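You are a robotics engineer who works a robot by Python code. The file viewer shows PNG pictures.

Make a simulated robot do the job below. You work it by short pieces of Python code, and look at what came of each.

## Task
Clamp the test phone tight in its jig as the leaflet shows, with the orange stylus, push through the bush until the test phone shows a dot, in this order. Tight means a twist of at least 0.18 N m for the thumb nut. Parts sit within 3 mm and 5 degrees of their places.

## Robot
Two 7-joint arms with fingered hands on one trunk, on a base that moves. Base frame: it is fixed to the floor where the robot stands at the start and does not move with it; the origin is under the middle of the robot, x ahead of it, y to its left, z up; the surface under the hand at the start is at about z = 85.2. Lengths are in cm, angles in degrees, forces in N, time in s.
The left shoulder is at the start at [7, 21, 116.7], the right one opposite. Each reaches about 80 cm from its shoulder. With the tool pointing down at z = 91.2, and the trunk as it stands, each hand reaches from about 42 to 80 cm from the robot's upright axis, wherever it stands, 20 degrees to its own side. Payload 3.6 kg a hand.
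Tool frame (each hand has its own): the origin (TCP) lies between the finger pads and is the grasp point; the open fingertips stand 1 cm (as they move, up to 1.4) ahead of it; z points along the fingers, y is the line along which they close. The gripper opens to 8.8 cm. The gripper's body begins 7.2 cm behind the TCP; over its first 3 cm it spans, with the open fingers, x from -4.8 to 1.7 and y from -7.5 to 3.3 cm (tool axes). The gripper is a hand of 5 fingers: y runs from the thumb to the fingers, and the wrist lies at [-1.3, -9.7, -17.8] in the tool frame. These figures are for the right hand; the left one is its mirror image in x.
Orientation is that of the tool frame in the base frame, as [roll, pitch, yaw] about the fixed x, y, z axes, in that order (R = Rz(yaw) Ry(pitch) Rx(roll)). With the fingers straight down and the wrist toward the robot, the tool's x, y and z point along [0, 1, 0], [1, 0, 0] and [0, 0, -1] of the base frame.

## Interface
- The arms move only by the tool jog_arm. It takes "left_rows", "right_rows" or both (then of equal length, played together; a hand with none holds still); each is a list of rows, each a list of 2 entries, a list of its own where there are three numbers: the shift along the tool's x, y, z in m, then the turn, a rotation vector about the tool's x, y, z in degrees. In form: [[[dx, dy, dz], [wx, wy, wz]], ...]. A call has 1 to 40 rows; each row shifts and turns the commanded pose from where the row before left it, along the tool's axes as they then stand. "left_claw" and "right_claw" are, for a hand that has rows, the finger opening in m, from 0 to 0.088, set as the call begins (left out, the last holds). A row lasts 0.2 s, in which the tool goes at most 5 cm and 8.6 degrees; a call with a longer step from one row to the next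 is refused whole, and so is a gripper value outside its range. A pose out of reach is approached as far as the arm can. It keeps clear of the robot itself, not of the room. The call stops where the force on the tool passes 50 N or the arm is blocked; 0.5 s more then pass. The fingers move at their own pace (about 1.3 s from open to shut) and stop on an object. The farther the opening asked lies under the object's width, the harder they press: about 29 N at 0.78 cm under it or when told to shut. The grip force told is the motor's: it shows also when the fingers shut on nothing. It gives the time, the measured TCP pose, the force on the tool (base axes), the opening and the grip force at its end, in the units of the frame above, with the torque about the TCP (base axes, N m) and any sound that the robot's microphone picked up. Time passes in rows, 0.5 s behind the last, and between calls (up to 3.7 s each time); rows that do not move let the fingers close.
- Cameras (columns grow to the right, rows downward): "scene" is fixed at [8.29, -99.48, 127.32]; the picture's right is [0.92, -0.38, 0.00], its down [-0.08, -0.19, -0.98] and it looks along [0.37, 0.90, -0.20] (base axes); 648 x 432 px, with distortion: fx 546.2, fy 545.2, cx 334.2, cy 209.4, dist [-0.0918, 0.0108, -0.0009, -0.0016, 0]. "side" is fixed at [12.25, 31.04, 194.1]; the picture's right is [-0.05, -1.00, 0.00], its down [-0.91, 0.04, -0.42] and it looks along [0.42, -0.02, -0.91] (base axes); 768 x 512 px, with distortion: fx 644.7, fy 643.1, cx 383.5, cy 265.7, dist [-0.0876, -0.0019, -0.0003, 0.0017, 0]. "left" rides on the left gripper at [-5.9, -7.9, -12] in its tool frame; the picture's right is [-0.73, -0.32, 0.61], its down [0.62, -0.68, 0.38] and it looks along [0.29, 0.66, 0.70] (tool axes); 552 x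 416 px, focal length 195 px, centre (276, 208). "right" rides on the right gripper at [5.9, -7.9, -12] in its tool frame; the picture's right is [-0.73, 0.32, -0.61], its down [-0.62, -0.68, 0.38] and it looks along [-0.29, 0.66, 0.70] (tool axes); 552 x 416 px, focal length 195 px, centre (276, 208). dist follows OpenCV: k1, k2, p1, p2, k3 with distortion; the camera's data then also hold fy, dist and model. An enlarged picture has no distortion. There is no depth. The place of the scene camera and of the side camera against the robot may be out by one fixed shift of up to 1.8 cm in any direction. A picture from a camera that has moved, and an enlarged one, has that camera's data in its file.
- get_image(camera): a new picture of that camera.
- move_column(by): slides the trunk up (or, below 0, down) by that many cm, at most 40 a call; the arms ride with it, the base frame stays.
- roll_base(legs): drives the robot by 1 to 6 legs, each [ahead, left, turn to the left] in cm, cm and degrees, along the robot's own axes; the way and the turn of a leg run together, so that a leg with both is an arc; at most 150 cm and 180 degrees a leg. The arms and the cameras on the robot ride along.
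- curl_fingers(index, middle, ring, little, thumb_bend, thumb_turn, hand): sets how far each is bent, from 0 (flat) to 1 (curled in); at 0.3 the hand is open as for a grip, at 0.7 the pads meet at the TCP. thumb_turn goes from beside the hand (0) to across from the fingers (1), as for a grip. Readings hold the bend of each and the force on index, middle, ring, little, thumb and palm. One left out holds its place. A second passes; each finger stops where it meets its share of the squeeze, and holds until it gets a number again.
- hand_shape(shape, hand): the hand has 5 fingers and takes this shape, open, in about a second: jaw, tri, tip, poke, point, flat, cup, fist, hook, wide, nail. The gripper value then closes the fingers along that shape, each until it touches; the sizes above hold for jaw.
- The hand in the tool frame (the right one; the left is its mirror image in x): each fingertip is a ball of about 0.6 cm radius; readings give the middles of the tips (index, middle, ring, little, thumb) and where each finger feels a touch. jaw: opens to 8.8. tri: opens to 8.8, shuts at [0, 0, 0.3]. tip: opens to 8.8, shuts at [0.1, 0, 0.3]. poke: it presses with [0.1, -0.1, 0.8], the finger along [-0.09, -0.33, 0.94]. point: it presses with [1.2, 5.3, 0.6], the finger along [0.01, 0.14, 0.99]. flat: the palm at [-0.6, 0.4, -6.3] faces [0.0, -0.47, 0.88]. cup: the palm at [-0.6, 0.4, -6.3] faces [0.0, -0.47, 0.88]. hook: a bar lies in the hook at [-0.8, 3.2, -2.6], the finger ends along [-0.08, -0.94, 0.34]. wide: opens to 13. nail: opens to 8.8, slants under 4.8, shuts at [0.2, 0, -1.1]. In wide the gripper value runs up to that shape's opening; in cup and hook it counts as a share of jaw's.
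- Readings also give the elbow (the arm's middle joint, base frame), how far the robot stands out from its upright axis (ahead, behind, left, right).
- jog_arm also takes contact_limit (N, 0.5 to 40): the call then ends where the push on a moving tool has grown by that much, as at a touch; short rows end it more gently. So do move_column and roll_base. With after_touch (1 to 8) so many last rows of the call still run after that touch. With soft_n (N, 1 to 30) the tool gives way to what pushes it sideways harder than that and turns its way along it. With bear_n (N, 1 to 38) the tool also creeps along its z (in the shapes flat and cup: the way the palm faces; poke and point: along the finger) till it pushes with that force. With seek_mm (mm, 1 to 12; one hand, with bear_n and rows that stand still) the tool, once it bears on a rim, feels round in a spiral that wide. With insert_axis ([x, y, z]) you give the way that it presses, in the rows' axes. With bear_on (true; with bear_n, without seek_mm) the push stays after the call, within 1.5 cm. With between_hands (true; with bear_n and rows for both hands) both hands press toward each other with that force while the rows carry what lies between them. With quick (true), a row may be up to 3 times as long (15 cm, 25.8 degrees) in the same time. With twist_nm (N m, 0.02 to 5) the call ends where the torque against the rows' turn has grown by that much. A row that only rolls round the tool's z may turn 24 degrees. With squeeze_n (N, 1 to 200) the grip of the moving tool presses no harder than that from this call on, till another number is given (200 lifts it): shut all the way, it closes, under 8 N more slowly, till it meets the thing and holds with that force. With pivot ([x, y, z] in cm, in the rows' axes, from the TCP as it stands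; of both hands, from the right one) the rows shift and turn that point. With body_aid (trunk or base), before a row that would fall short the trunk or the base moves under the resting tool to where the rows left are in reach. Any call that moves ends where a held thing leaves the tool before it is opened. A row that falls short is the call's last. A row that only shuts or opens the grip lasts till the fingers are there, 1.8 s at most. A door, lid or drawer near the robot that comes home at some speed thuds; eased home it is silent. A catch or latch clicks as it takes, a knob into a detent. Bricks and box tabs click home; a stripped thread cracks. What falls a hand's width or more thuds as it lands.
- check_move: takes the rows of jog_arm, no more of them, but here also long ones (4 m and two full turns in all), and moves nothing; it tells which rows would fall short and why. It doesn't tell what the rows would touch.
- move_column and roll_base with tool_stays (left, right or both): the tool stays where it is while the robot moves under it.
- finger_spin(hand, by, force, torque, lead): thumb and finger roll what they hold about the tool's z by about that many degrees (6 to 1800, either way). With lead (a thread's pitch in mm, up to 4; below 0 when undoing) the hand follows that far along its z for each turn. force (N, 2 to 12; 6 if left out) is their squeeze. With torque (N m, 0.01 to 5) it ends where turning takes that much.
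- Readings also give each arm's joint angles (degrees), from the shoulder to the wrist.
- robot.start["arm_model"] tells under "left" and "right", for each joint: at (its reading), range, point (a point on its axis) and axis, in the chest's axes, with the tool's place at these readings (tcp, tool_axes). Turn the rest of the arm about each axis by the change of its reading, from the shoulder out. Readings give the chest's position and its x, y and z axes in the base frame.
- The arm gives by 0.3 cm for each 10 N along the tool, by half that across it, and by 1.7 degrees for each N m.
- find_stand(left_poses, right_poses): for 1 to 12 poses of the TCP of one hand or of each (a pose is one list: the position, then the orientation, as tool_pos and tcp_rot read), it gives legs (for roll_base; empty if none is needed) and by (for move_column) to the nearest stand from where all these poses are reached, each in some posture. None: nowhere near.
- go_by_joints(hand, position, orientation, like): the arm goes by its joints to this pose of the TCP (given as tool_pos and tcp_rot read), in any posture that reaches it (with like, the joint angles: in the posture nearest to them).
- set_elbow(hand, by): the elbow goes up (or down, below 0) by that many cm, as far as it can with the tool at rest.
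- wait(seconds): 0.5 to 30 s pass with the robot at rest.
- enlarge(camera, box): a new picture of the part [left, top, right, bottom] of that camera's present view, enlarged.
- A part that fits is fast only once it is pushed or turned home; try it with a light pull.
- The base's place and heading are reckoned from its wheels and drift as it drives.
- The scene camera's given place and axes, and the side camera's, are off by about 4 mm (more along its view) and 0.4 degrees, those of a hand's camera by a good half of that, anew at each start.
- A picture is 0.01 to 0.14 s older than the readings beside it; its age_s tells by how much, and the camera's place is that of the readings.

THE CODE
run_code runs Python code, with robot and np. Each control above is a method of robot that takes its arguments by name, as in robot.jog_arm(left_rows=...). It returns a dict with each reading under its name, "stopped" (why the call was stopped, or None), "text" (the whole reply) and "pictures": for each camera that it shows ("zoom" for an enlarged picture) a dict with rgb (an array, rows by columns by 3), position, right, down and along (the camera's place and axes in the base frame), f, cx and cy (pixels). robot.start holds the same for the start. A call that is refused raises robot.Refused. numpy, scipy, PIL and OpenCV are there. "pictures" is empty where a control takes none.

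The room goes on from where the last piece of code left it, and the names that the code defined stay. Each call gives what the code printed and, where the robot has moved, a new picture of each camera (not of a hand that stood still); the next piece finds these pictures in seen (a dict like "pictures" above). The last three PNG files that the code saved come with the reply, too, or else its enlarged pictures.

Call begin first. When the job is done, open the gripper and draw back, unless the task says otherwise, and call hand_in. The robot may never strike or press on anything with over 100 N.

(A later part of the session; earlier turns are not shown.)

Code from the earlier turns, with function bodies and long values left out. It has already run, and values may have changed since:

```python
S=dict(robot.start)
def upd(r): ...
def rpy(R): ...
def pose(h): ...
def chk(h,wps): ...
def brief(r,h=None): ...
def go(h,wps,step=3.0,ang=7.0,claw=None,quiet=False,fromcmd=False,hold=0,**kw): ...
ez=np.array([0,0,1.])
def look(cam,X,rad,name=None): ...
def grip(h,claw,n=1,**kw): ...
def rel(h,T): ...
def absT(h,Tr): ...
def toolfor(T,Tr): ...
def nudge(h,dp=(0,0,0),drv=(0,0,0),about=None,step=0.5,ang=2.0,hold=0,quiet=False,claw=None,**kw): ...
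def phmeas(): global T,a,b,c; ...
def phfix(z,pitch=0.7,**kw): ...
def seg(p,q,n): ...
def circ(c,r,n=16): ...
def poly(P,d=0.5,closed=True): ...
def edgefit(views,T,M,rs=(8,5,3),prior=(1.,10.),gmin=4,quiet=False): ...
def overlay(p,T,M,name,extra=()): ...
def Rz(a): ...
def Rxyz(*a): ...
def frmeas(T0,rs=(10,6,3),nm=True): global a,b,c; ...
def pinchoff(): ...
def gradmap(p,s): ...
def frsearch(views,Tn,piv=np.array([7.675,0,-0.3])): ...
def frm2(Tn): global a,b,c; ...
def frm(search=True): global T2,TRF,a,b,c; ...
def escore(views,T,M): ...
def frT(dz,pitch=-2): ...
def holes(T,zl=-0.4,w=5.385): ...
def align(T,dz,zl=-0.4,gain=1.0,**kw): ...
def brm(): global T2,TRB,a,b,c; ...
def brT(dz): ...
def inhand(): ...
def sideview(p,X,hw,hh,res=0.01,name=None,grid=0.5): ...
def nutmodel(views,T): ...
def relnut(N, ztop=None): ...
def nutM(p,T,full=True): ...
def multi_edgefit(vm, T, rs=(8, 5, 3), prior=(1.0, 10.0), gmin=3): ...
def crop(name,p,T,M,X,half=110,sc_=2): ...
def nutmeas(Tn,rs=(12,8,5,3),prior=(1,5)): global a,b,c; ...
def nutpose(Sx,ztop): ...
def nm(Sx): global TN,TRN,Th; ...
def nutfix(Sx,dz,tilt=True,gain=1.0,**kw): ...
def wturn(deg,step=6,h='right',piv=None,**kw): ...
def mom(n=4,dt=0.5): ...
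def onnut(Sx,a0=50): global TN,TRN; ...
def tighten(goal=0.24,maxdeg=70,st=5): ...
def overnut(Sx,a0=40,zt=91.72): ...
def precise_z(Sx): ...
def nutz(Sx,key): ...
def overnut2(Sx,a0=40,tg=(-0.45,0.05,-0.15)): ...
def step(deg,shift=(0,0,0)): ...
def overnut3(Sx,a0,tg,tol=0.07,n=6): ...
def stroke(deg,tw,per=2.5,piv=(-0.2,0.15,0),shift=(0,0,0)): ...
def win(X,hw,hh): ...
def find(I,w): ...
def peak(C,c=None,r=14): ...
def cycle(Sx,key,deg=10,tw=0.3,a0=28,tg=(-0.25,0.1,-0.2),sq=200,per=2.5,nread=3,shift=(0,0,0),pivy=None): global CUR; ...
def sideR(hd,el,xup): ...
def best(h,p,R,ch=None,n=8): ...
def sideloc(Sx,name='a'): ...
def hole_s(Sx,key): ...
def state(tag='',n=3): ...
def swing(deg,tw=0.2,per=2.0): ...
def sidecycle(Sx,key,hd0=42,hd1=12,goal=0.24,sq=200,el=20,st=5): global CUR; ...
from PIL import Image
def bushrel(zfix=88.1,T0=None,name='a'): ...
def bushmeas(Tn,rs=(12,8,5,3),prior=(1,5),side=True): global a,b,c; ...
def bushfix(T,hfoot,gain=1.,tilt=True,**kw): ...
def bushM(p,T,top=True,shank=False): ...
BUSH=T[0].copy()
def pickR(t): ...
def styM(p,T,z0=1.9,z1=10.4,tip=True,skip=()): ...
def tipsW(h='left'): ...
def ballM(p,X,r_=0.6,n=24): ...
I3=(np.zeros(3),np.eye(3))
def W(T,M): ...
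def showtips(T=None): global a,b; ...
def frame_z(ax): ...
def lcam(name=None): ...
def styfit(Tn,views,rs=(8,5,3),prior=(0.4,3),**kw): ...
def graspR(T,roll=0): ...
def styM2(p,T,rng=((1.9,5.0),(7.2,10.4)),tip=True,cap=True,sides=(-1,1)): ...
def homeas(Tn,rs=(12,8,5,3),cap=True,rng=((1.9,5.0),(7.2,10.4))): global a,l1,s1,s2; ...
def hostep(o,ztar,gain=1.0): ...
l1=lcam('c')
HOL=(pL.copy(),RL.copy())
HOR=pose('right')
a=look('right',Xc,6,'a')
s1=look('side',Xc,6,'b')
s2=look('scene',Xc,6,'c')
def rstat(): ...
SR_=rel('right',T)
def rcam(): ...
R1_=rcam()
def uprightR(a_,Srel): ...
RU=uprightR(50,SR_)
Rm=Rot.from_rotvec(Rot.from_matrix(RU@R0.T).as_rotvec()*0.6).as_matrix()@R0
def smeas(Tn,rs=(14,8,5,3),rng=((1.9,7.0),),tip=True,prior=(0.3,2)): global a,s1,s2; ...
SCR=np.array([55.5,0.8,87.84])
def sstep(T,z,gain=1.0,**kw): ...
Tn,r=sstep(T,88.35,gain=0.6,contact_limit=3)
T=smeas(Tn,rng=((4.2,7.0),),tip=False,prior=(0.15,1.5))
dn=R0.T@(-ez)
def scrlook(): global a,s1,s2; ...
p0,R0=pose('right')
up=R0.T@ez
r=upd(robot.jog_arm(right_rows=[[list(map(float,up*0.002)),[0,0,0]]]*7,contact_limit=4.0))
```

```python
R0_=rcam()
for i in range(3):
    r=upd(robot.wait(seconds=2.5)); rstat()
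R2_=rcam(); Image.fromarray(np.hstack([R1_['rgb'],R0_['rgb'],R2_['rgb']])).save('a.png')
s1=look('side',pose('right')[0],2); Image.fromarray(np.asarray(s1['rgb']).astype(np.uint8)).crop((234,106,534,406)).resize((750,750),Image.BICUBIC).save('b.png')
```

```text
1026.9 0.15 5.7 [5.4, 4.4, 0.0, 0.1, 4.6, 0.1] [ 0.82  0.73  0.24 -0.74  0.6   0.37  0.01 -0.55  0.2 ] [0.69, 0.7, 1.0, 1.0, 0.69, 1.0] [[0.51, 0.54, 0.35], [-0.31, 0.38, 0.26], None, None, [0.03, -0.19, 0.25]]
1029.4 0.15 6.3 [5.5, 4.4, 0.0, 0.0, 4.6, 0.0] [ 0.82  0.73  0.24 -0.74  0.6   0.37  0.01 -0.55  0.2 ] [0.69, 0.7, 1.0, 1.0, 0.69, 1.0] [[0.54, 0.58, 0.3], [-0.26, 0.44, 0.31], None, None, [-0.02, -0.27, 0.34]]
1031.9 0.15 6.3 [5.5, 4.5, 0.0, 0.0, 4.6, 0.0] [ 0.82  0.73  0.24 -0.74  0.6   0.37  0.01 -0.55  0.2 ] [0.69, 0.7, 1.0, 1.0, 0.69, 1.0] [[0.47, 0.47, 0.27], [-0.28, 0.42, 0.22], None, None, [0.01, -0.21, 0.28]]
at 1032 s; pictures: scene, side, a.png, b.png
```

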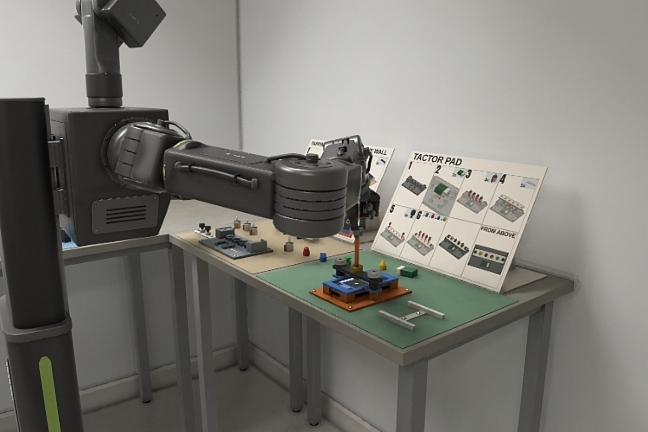

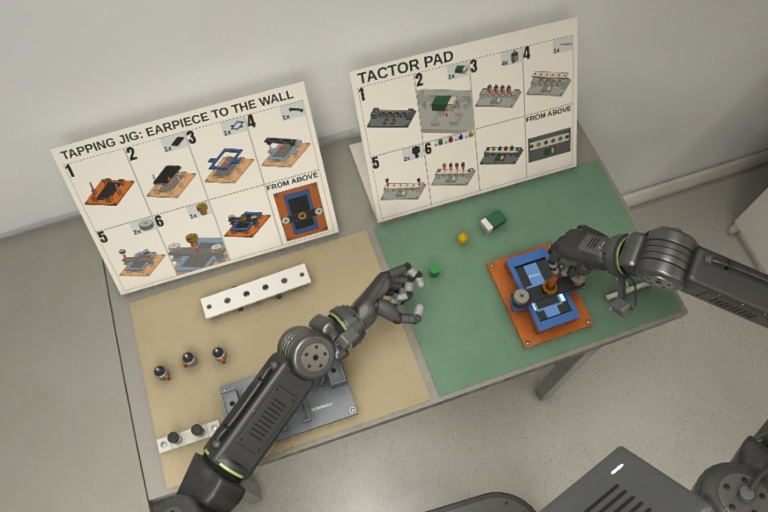

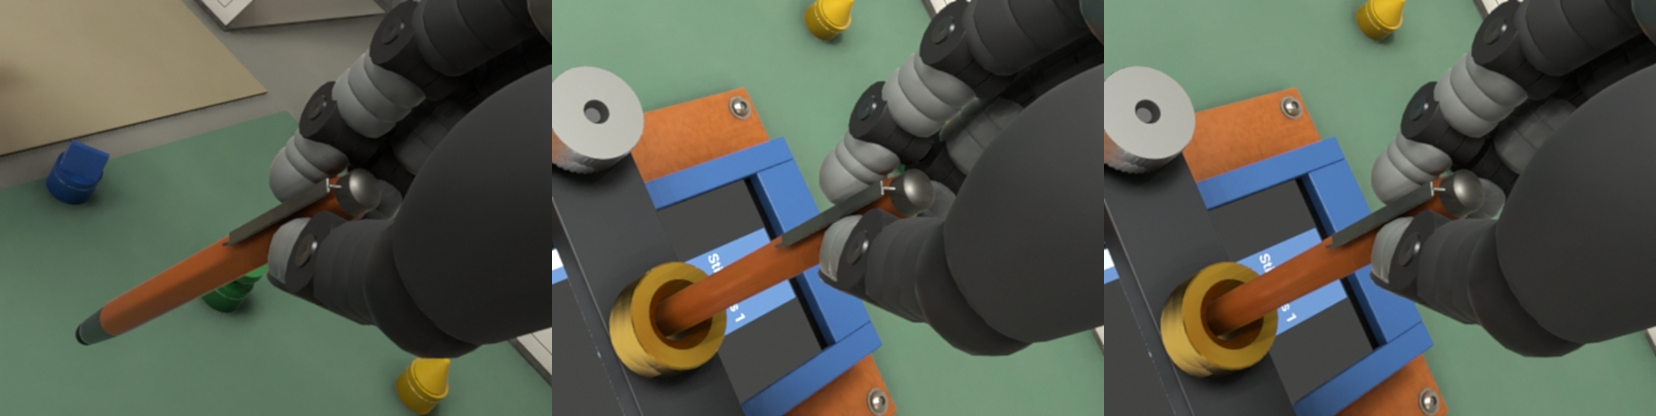

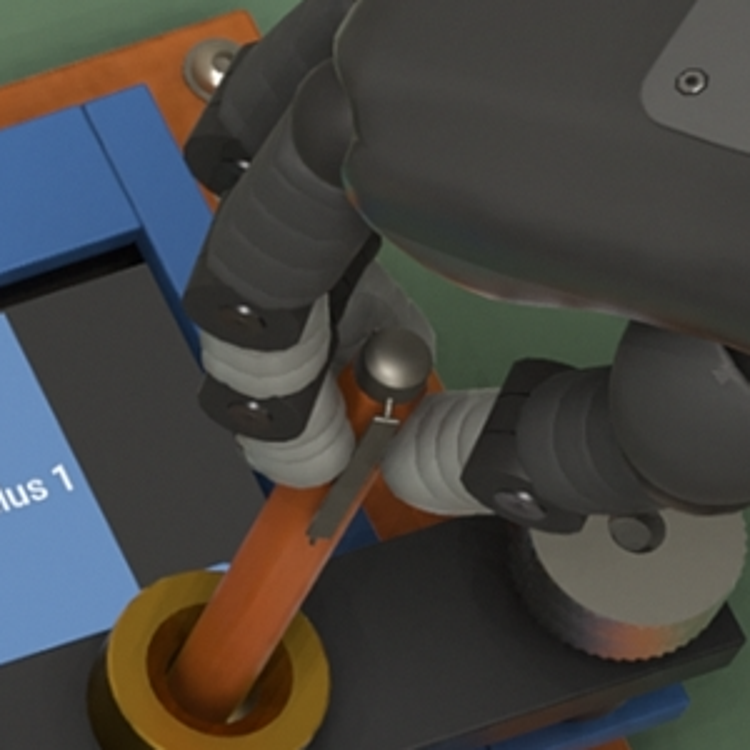

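```python
p0,R0=pose('right'); up=R0.T@ez
r=upd(robot.jog_arm(right_rows=[[list(map(float,up*0.003)),[0,0,0]]]*18,contact_limit=4.0)); brief(r,'right'); rstat()
if not r['stopped']:
    T=smeas(absT('right',SR_)); SR_=rel('right',T)
    WB=[(np.array([54.5,6,94.8])-RU@SR_[0],RU),(np.array([53,14,94.])-Rm@SR_[0],Rm),HOR]
    r=go('right',WB,step=0.6,ang=2); rstat()
    Tn=absT('right',SR_); Xc=Tn[0]+Tn[1][:,2]*5
    a=look('right',Xc,6); s1=look('side',Xc,6)
    vm=[(p_,styM2(p_,Tn,rng=((1.9,7.0),),cap=False)) for p_ in(a,s1)]
    T,e=multi_edgefit(vm,Tn,rs=(14,8,5,3),prior=(0.2,1.5)); SR_=rel('right',T); print(T[0],T[1][:,2],SR_[0],SR_[1][:,2]*57.3,e)
    Image.fromarray(np.hstack([np.array(crop('',p_,T,M,T[0]+T[1][:,2]*5,170,2)) for p_,M in vm])).save('b.png')
```

```text
right p [54.75, 0.36, 104.49] rot [174.8, 1.8, 139.7] F [0.0, -0.3, 0.7] M [0.01, -0.02, 0.01] open 0.15 grip 6.2 ff [5.3, 4.4, 0.0, 0.0, 4.6, 0.0]
  > right joints allow a turn about the tool's z of: [40.0, -100.0]
1035.9 0.15 6.2 [5.3, 4.4, 0.0, 0.0, 4.6, 0.0] [ 0.82  0.73  0.24 -0.74  0.6   0.37  0.01 -0.55  0.2 ] [0.69, 0.7, 1.0, 1.0, 0.69, 1.0] [[0.5, 0.55, 0.37], [-0.26, 0.46, 0.31], None, None, [-0.04, -0.2, 0.32]]
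tip [54.88  0.68 94.62] vs bush [-0.05  0.1   2.89] tilt [0.91 0.18] e 0.33 | in tool [ 0.42 -0.57  9.85] [-2.37  5.91]
right p [51.85, 12.42, 98.67] rot [157.0, -11.4, 139.9] F [0.1, 0.9, 0.1] M [0.0, 0.03, -0.02] open 0.15 grip 6.9 ff [5.3, 4.6, 0.0, 0.0, 4.6, 0.1]
  > right joints allow a turn about the tool's z of: [120.0, -20.0]
1042.6 0.15 6.9 [5.3, 4.6, 0.0, 0.0, 4.6, 0.1] [ 0.82  0.73  0.24 -0.74  0.6   0.37  0.01 -0.55  0.2 ] [0.7, 0.7, 1.0, 1.0, 0.69, 1.0] [[0.39, 0.53, 0.32], [-0.35, 0.37, 0.26], None, None, [0.02, -0.22, 0.27]]
[52.19 16.31 89.97] [-0.02 -0.37  0.93] [ 0.48 -0.57  9.51] [ -2.02   5.81 -56.97] 0.2811294630742549
at 1043 s; pictures: scene, right, side, a.png, b.png
```

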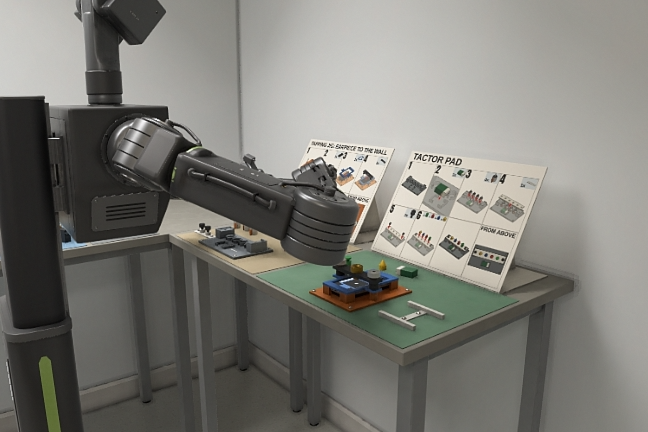

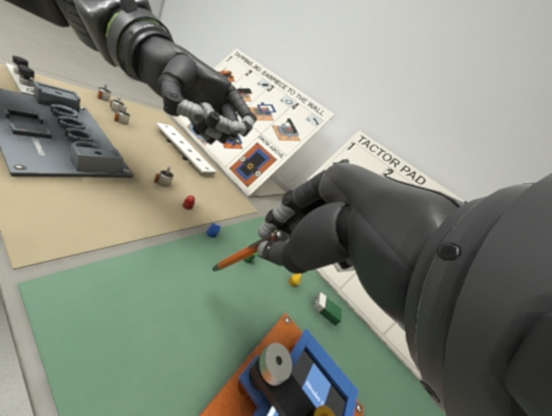

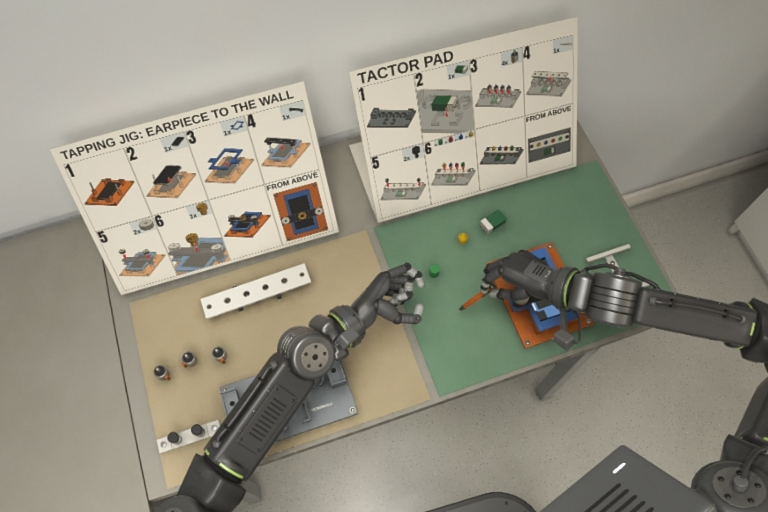

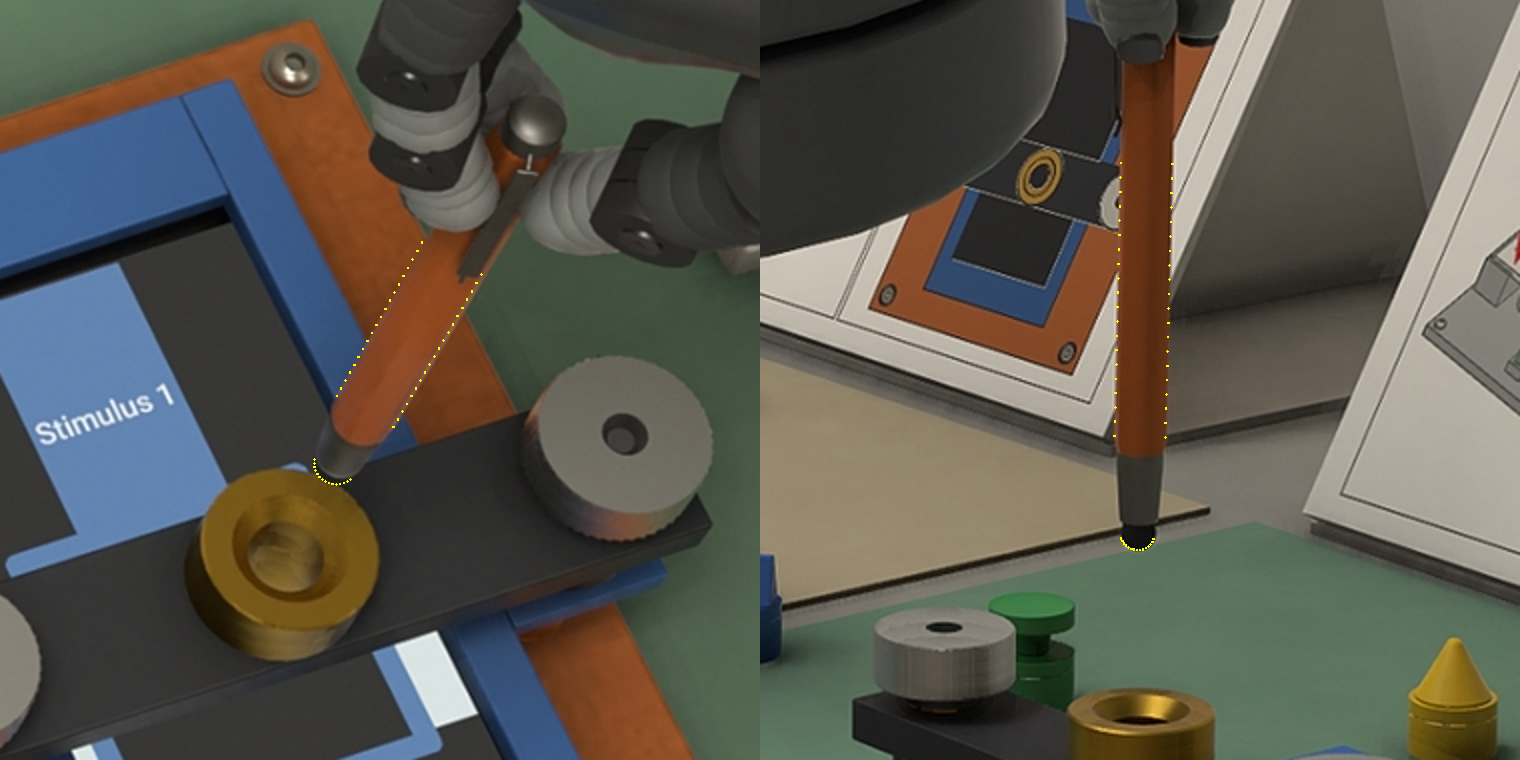

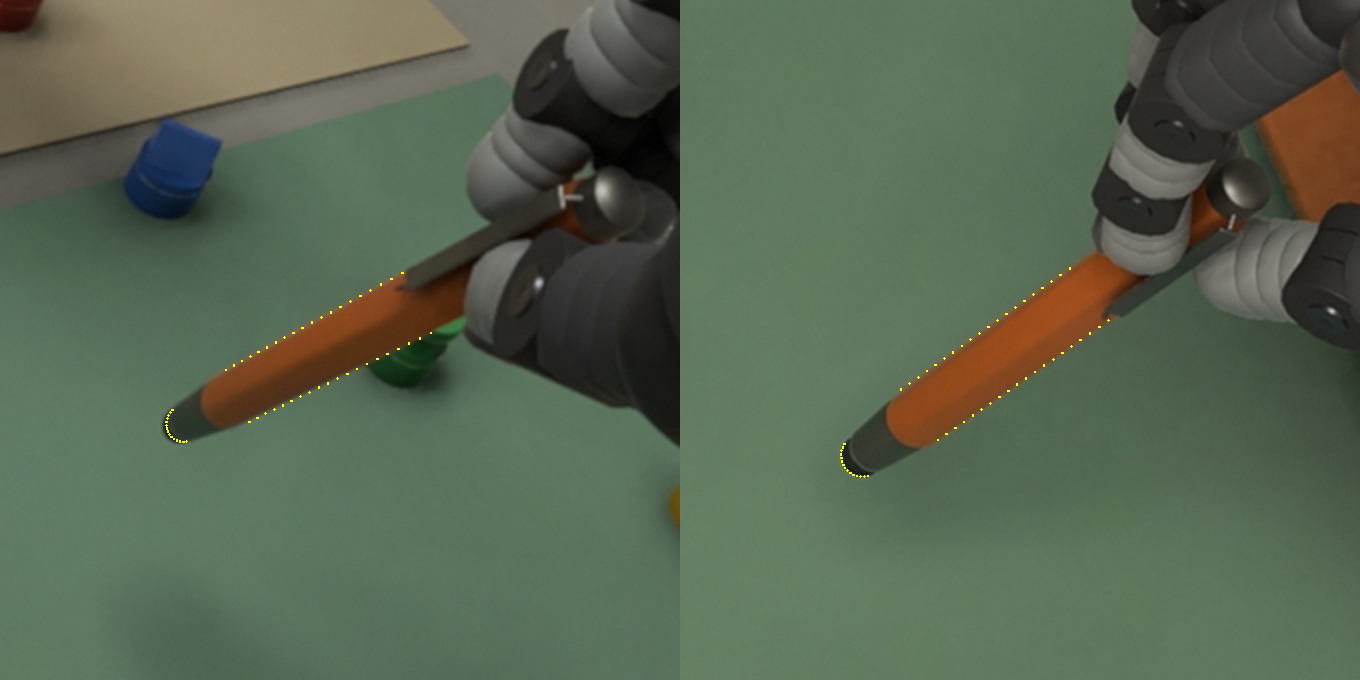

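```python
Tst=(T[0]-T[1][:,2]*0.18,T[1]); xL=-Tst[1][:,2]; yL=HOL[1][:,1]-xL*(HOL[1][:,1]@xL); yL/=np.linalg.norm(yL); RL2=np.c_[xL,yL,np.cross(xL,yL)]
GP=Tst[0]+Tst[1][:,2]*5.9; PL2=GP-RL2@np.array([-0.2,0,-1.12]); print(PL2,rpy(RL2),HOL[0])
WL=[(PL2-RL2[:,2]*6+ez*1.5,RL2),(PL2-RL2[:,2]*2.5,RL2)]
chk('left',WL+[(PL2,RL2)])
r=go('left',WL,step=0.7,ang=2,contact_limit=3); print(S['left_elbow'],S['left_joint angles'])
def lho():
    global a,s1,l1,T
    Tn=absT('right',SR_); Xc=Tn[0]+Tn[1][:,2]*5
    a=look('right',Xc,6); s1=look('side',Xc,6); l1=lcam('b')
    vm=[(p_,styM2(p_,Tn,rng=((1.9,4.2),(6.6,7.2)),cap=False)) for p_ in(a,s1)]
    T,e=multi_edgefit(vm,Tn,rs=(10,6,4,3),prior=(0.15,0.7))
    tp=tipsW(); ims=[np.array(crop('',p_,I3,W(T,M)+ballM(p_,tp[0])+ballM(p_,tp[1]),T[0]+T[1][:,2]*5.5,120,3)) for p_,M in vm]
    Image.fromarray(np.hstack(ims)).save('a.png')
    o=rel('left',(T[0]+T[1][:,2]*5.72,T[1])); print('grip point in left tool',o[0],'axis',o[1][:,2]*57.3,'e',round(e,2),'tips',np.array(S['left_fingertips'])[[0,4]].ravel())
    return o[0]
o=lho()
```

```text
[52.04 13.23 94.68] [179.23  68.28  86.99] [52.48 13.52 95.1 ]
every row is in reach
left fingertips at the last pose, as now bent (base frame): [[53.9, 13.9, 95.3], [51.9, 17.1, 95.5], [51.6, 18.3, 94.5], [51.5, 19.2, 93.7], [50.1, 14.3, 95.3]]
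left p [51.96, 15.37, 95.71] rot [179.3, 68.5, 86.8] F [-0.5, 0.0, -0.7] M [-0.02, 0.02, -0.03] open 2.47 grip 0.0 ff [0.0, 0.0, 0.1, 0.0, 0.1, 0.0]
  > left joints allow a turn about the tool's z of: [0.0, -130.0]
[21.67, 53.22, 101.61] [50.1, 37.0, -70.1, 104.8, 71.8, -19.1, 62.4]
grip point in left tool [-0.01  0.33  1.35] axis [-57.3   -0.23   0.45] e 0.71 tips [-0.18  1.91 -0.97 -0.21 -1.86 -1.2 ]
at 1047 s; pictures: scene, left, side, b.png, a.png
```

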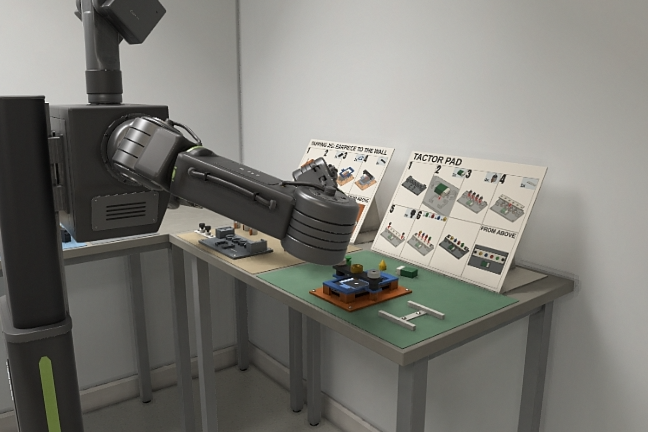

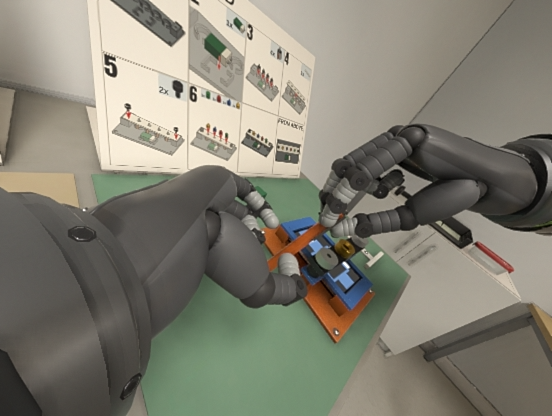

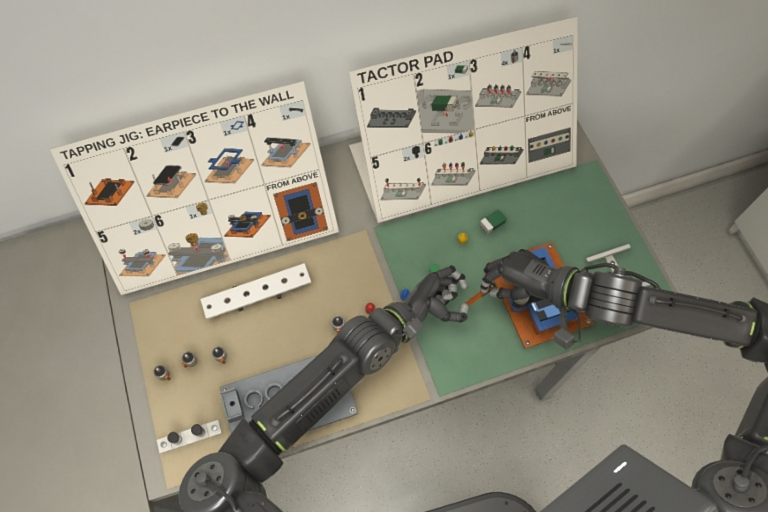

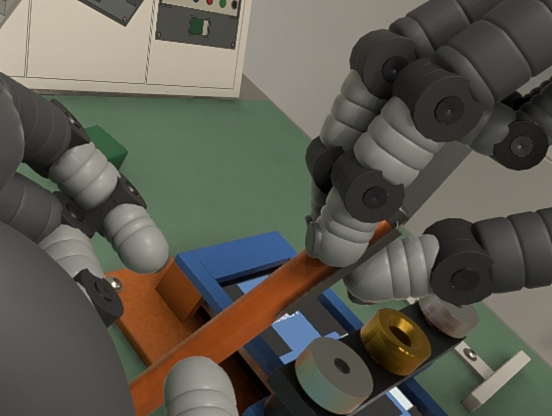

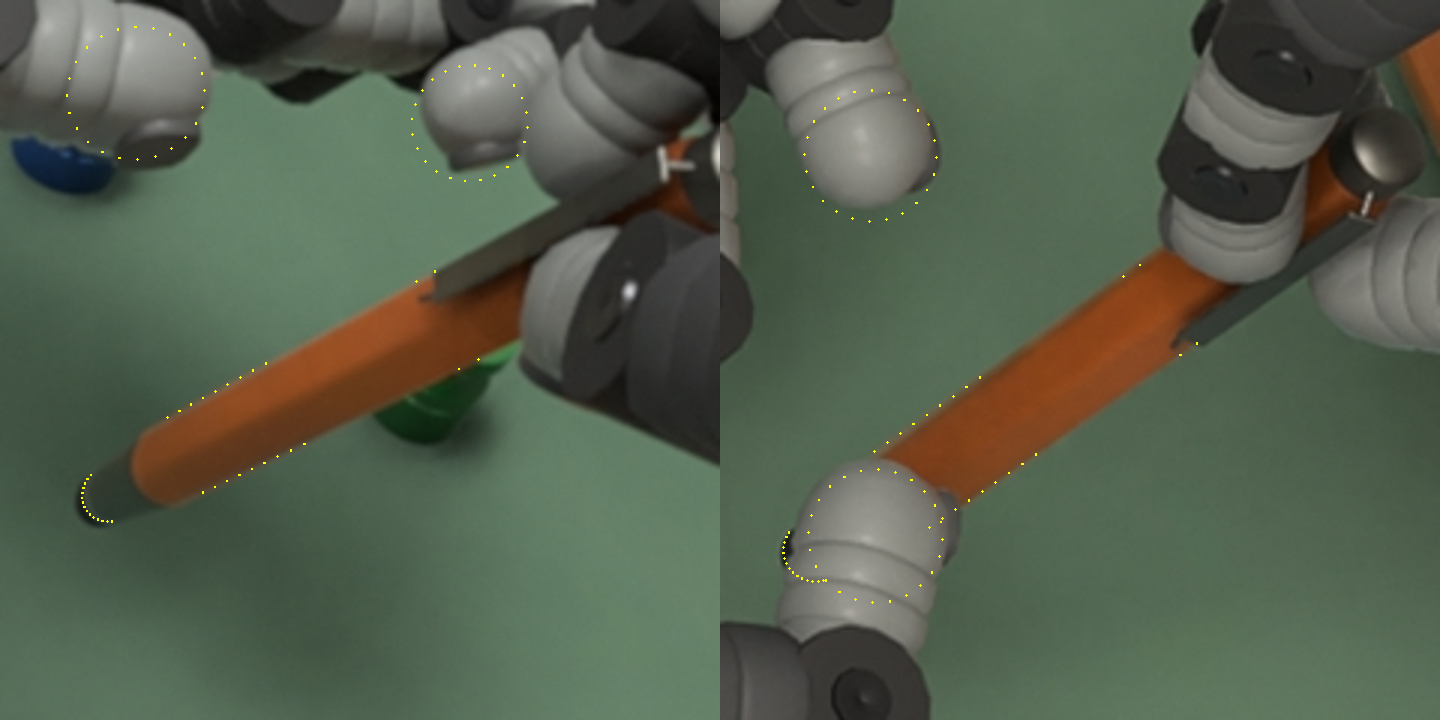

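```python
tar=np.array([-0.2,0.05,-1.05])
r=nudge('left',pose('left')[1]@(o-tar),step=0.4,contact_limit=3,quiet=True)
r=grip('left',1.7,n=4)
o=lho()
for i in range(4):
    d=o-tar
    if abs(d[0])<0.25 and abs(d[1])<0.12 and abs(d[2])<0.09: break
    r=nudge('left',pose('left')[1]@d*0.6,step=0.3,quiet=True); o=lho()
rstat()
```

```text
left p [52.35, 13.3, 94.48] rot [179.3, 68.5, 86.8] F [-0.7, -0.1, 0.2] M [-0.04, 0.01, 0.01] open 1.61 grip 0.1 ff [0.0, 0.0, 0.0, 0.1, 0.1, 0.0]
  > left joints allow a turn about the tool's z of: [0.0, -130.0]
[[-0.18, 1.41, -0.92], [0.64, -0.36, -3.94], [2.12, -0.57, -4.7], [3.09, -0.74, -5.2], [-0.18, -1.5, -1.06]]
grip point in left tool [-0.38 -0.14 -1.01] axis [-57.3   -0.14   0.46] e 0.59 tips [-0.18  1.41 -0.92 -0.18 -1.5  -1.06]
grip point in left tool [-0.21  0.1  -0.99] axis [-57.3   -0.16   0.33] e 0.5 tips [-0.18  1.41 -0.92 -0.18 -1.5  -1.06]
1051.7 0.15 6.5 [5.3, 4.4, 0.1, 0.0, 4.6, 0.0] [ 0.82  0.73  0.24 -0.74  0.6   0.37  0.01 -0.55  0.2 ] [0.7, 0.7, 1.0, 1.0, 0.69, 1.0] [[0.35, 0.45, 0.36], [-0.43, 0.44, 0.28], None, None, [0.04, -0.27, 0.28]]
at 1052 s; pictures: scene, left, side, b.png, a.png
```

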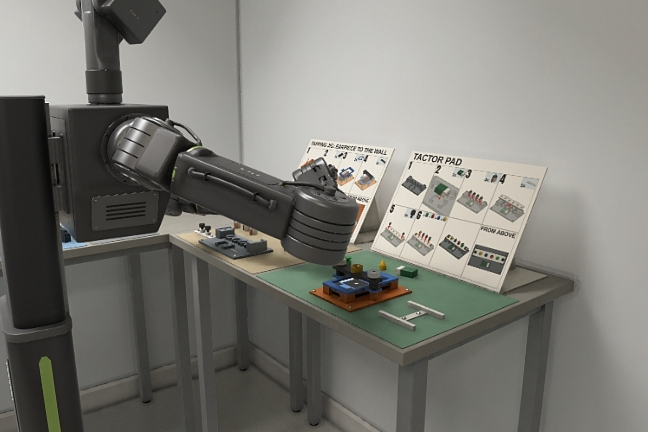

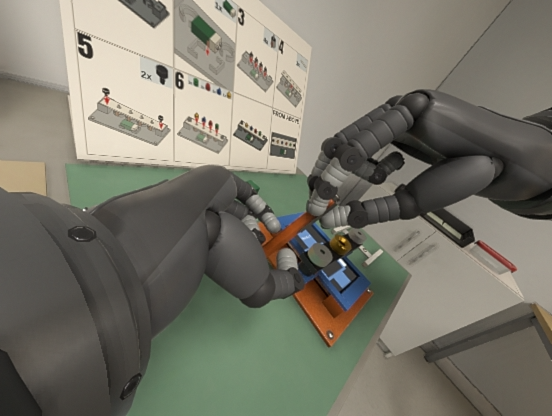

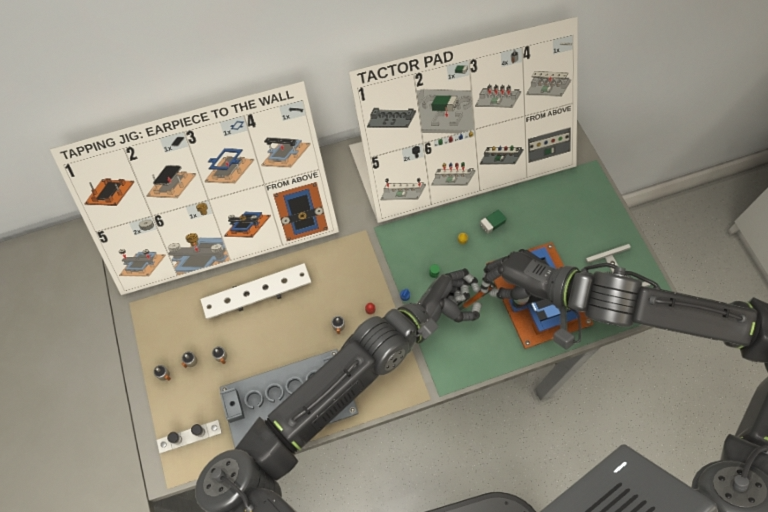

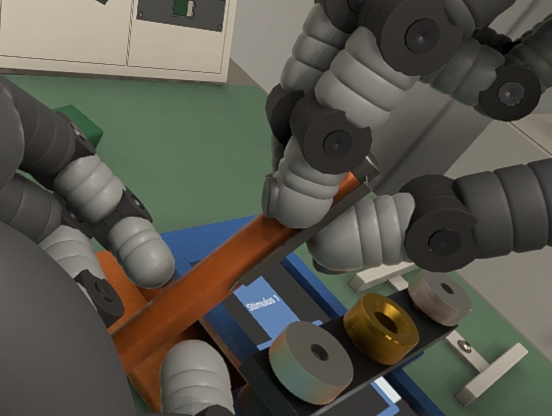

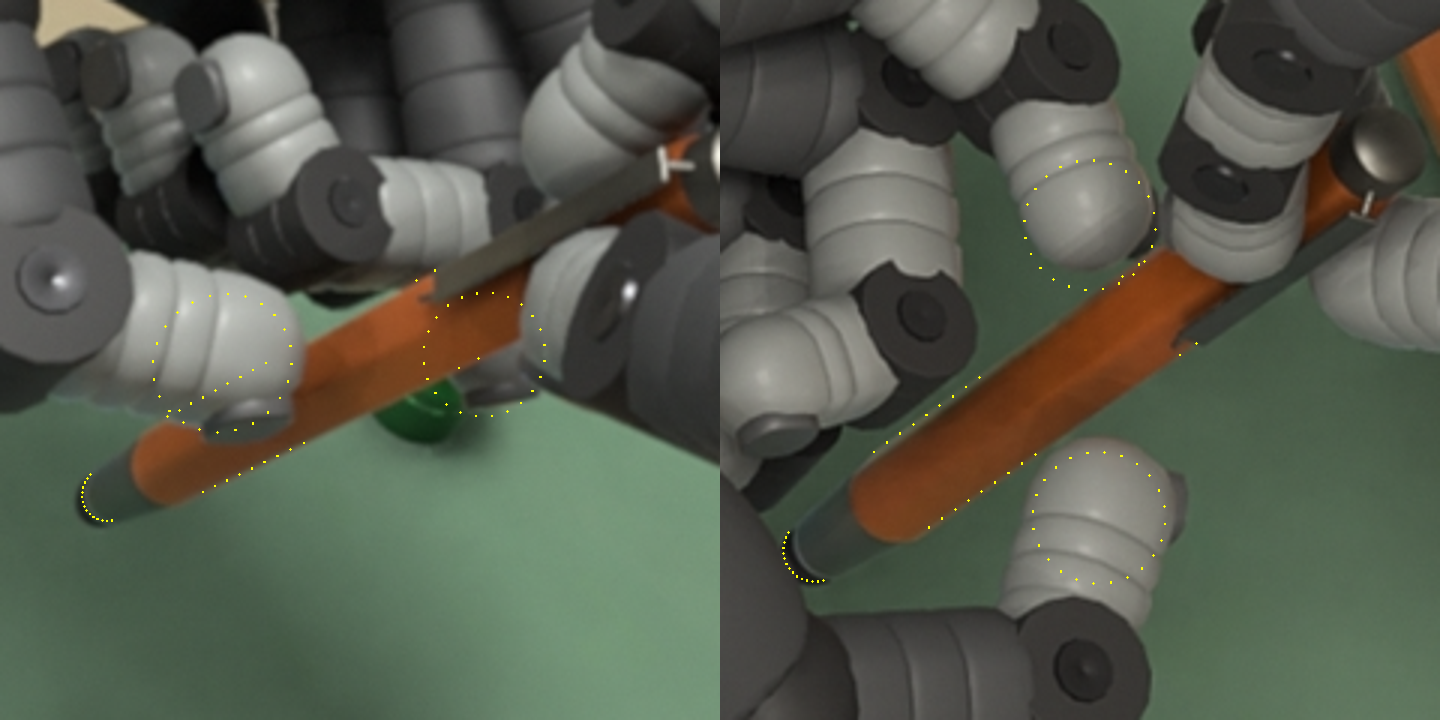

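```python
r=grip('left',0,n=8,squeeze_n=5); print(S.get('left_touch')); rstat()
r=upd(robot.wait(seconds=2)); brief(r,'left'); print(S['left_fingertips'],S.get('left_touch')); rstat()
o=lho()
```

```text
left p [52.16, 13.08, 94.68] rot [178.9, 68.5, 86.5] F [1.4, 0.0, 0.0] M [-0.01, -0.01, 0.03] open 0.46 grip 4.8 ff [4.0, 0.0, 0.0, 0.0, 3.5, 0.0]
  > left joints allow a turn about the tool's z of: [0.0, -140.0]
[[-0.34, 0.7, -1.03], [0.68, -0.19, -4.81], [2.13, -0.52, -5.31], [3.04, -0.57, -5.73], [-0.09, -0.97, -1.19]]
[[-0.38, 0.33, -1.08], None, None, None, [-0.18, -0.68, -1.08]]
1053.9 0.22 6.2 [4.5, 2.9, 0.0, 0.0, 4.8, 0.0] [ 0.82  0.73  0.24 -0.76  0.46  0.2   0.01 -0.55  0.2 ] [0.7, 0.7, 1.0, 1.0, 0.69, 1.0] [[0.38, 0.45, 0.25], [-0.42, 0.32, 0.25], None, None, [-0.01, -0.14, 0.25]]
left p [52.16, 13.08, 94.68] rot [178.9, 68.5, 86.5] F [1.0, -0.8, -0.6] M [0.02, 0.01, 0.05] open 0.46 grip 4.9 ff [3.9, 0.0, 0.0, 0.0, 3.3, 0.0]
[[-0.34, 0.7, -1.03], [0.68, -0.19, -4.81], [2.14, -0.41, -5.42], [3.08, -0.38, -5.8], [-0.13, -1.13, -1.19]] [[-0.33, 0.3, -1.11], None, None, None, [-0.25, -0.6, -1.08]]
1055.9 0.22 6.2 [4.6, 2.9, 0.1, 0.0, 4.8, 0.0] [ 0.82  0.73  0.24 -0.76  0.46  0.2   0.01 -0.55  0.2 ] [0.7, 0.7, 1.0, 1.0, 0.69, 1.0] [[0.39, 0.54, 0.3], [-0.41, 0.35, 0.23], None, None, [-0.02, -0.23, 0.23]]
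grip point in left tool [-0.57 -0.14 -1.18] axis [-57.17   3.66   1.07] e 0.5 tips [-0.34  0.7  -1.03 -0.13 -1.13 -1.19]
at 1056 s; pictures: scene, left, side, b.png, a.png
```

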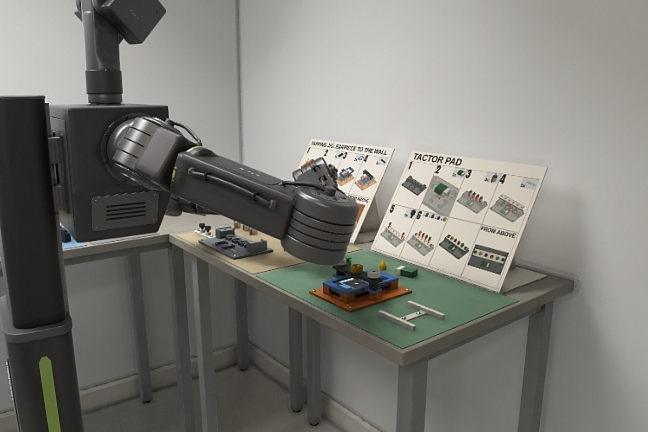

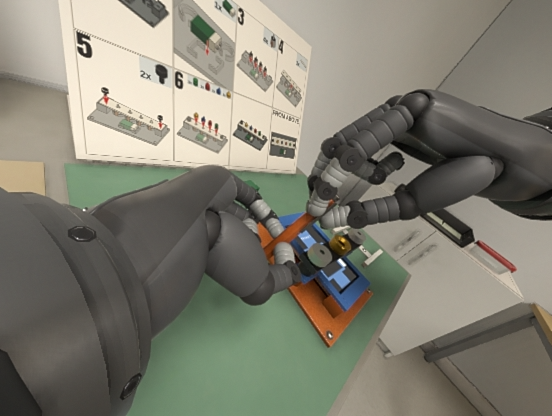

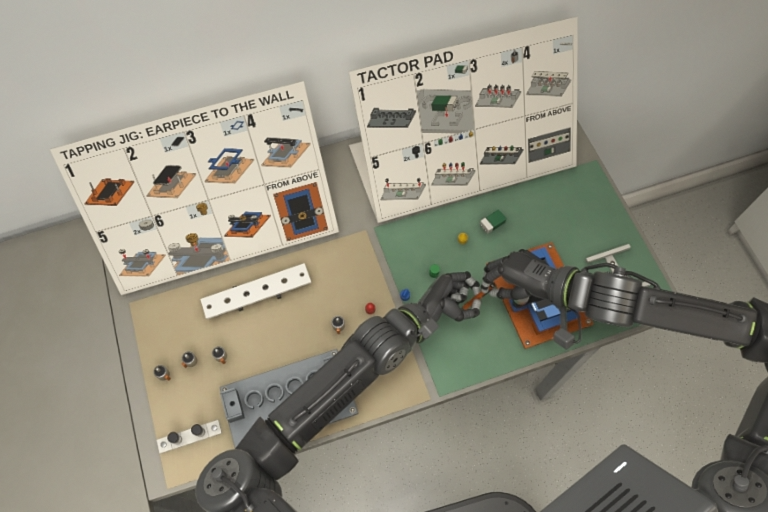

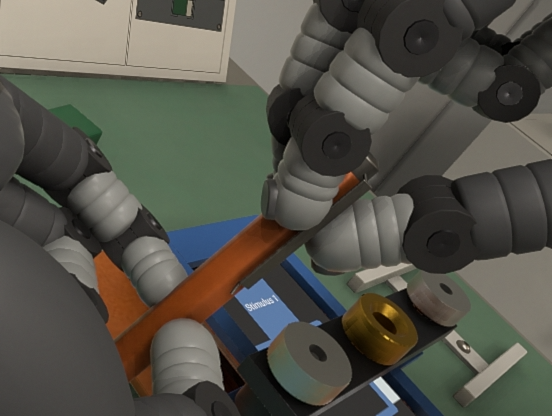

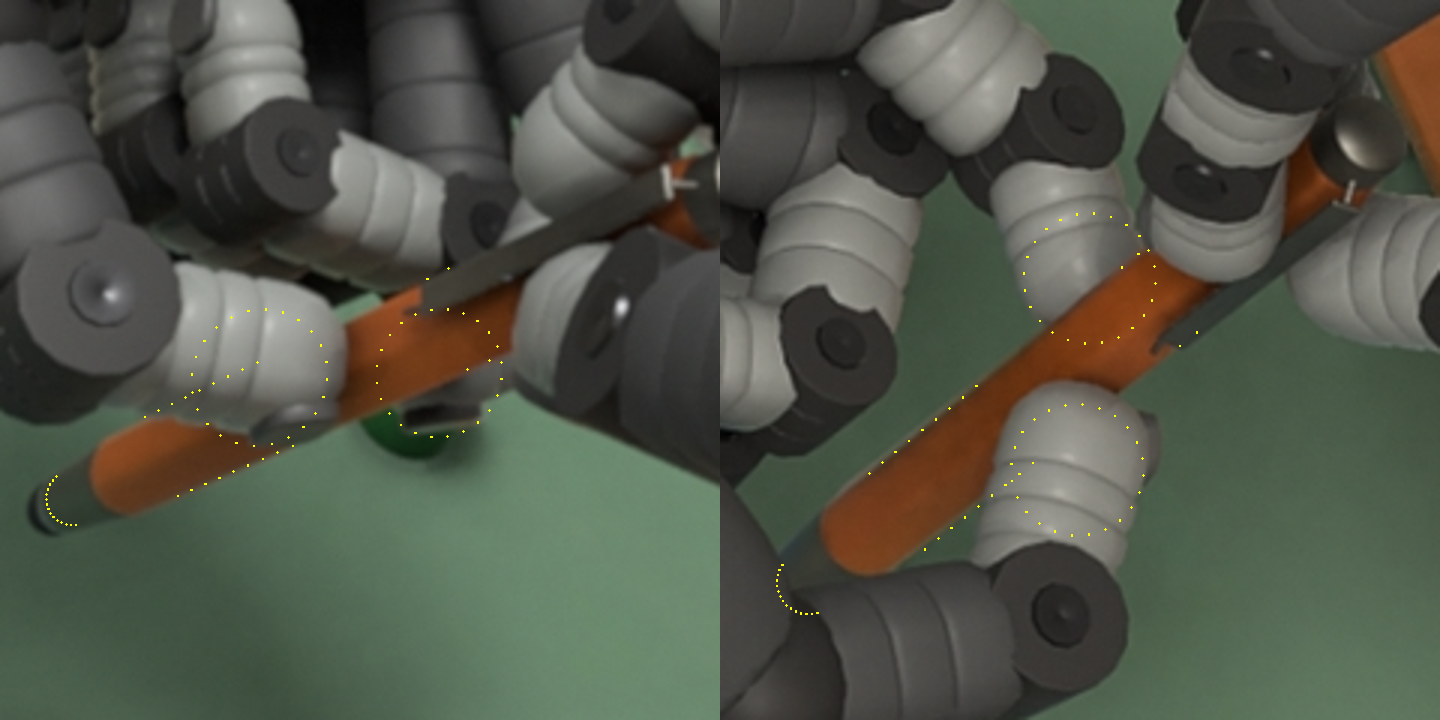

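```python
def lstat(): print(S['time'],S['left_opening'],S['left_gripper_force'],S['left_finger forces'],np.array(S['left_fingertips'])[[0,4]].ravel(),S.get('left_touch'))
r=grip('left',0,n=6,squeeze_n=7); lstat()
r=upd(robot.wait(seconds=2)); lstat()
tz=[S['left_touch'][i][2] for i in(0,4)]; ff=S['left_finger forces']
if min(ff[0],ff[4])>3 and -1.35<np.mean(tz)<-0.6:
    r=grip('right',2.0,n=6); lstat()
    La=lcam(); r=upd(robot.wait(seconds=3)); lstat(); Lb=lcam()
    Image.fromarray(np.hstack([La['rgb'],Lb['rgb']])).save('b.png')
```

```text
left p [52.17, 13.08, 94.68] rot [178.9, 68.5, 86.5] F [0.7, 0.0, -0.5] M [-0.02, 0.04, 0.0] open 0.35 grip 7.1 ff [6.5, 0.0, 0.1, 0.0, 5.8, 0.0]
  > left joints allow a turn about the tool's z of: [0.0, -140.0]
[[-0.34, 0.7, -1.03], [0.64, -0.1, -4.87], [2.18, -0.4, -5.49], [3.12, -0.49, -5.89], [-0.21, -0.99, -1.19]]
1057.2 0.35 7.1 [6.5, 0.0, 0.1, 0.0, 5.8, 0.0] [-0.34  0.7  -1.03 -0.21 -0.99 -1.19] [[-0.44, 0.25, -1.06], None, None, None, [-0.24, -0.6, -1.1]]
1059.2 0.35 7.1 [6.5, 0.1, 0.0, 0.0, 5.7, 0.0] [-0.34  0.7  -1.03 -0.21 -0.99 -1.19] [[-0.42, 0.27, -1.05], None, None, None, [-0.2, -0.57, -1.04]]
right p [51.96, 12.35, 98.73] rot [157.0, -11.5, 139.9] F [0.4, 0.0, 0.4] M [0.01, -0.01, -0.01] open 2.02 grip 0.0 ff [0.0, 0.1, 0.0, 0.0, 0.0, 0.0]
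  > right joints allow a turn about the tool's z of: [120.0, -20.0]
[[0.78, 1.57, 0.27], [-0.73, 1.61, 0.3], [-2.1, -0.59, -4.63], [-3.03, -0.72, -5.13], [-0.03, -1.77, 0.27]]
1061.6 0.44 7.2 [6.4, 0.0, 0.0, 0.1, 6.4, 0.0] [-0.47  0.61 -0.99 -0.17 -1.11 -1.2 ] [[-0.43, 0.19, -1.1], None, None, None, [-0.24, -0.61, -1.08]]
1064.6 0.34 7.1 [6.0, 0.0, 0.0, 0.0, 5.9, 0.0] [-0.33  0.55 -0.96 -0.15 -1.   -0.98] [[-0.3, 0.32, -1.12], None, None, None, [-0.16, -0.64, -1.09]]
at 1065 s; pictures: scene, right, side, b.png
```

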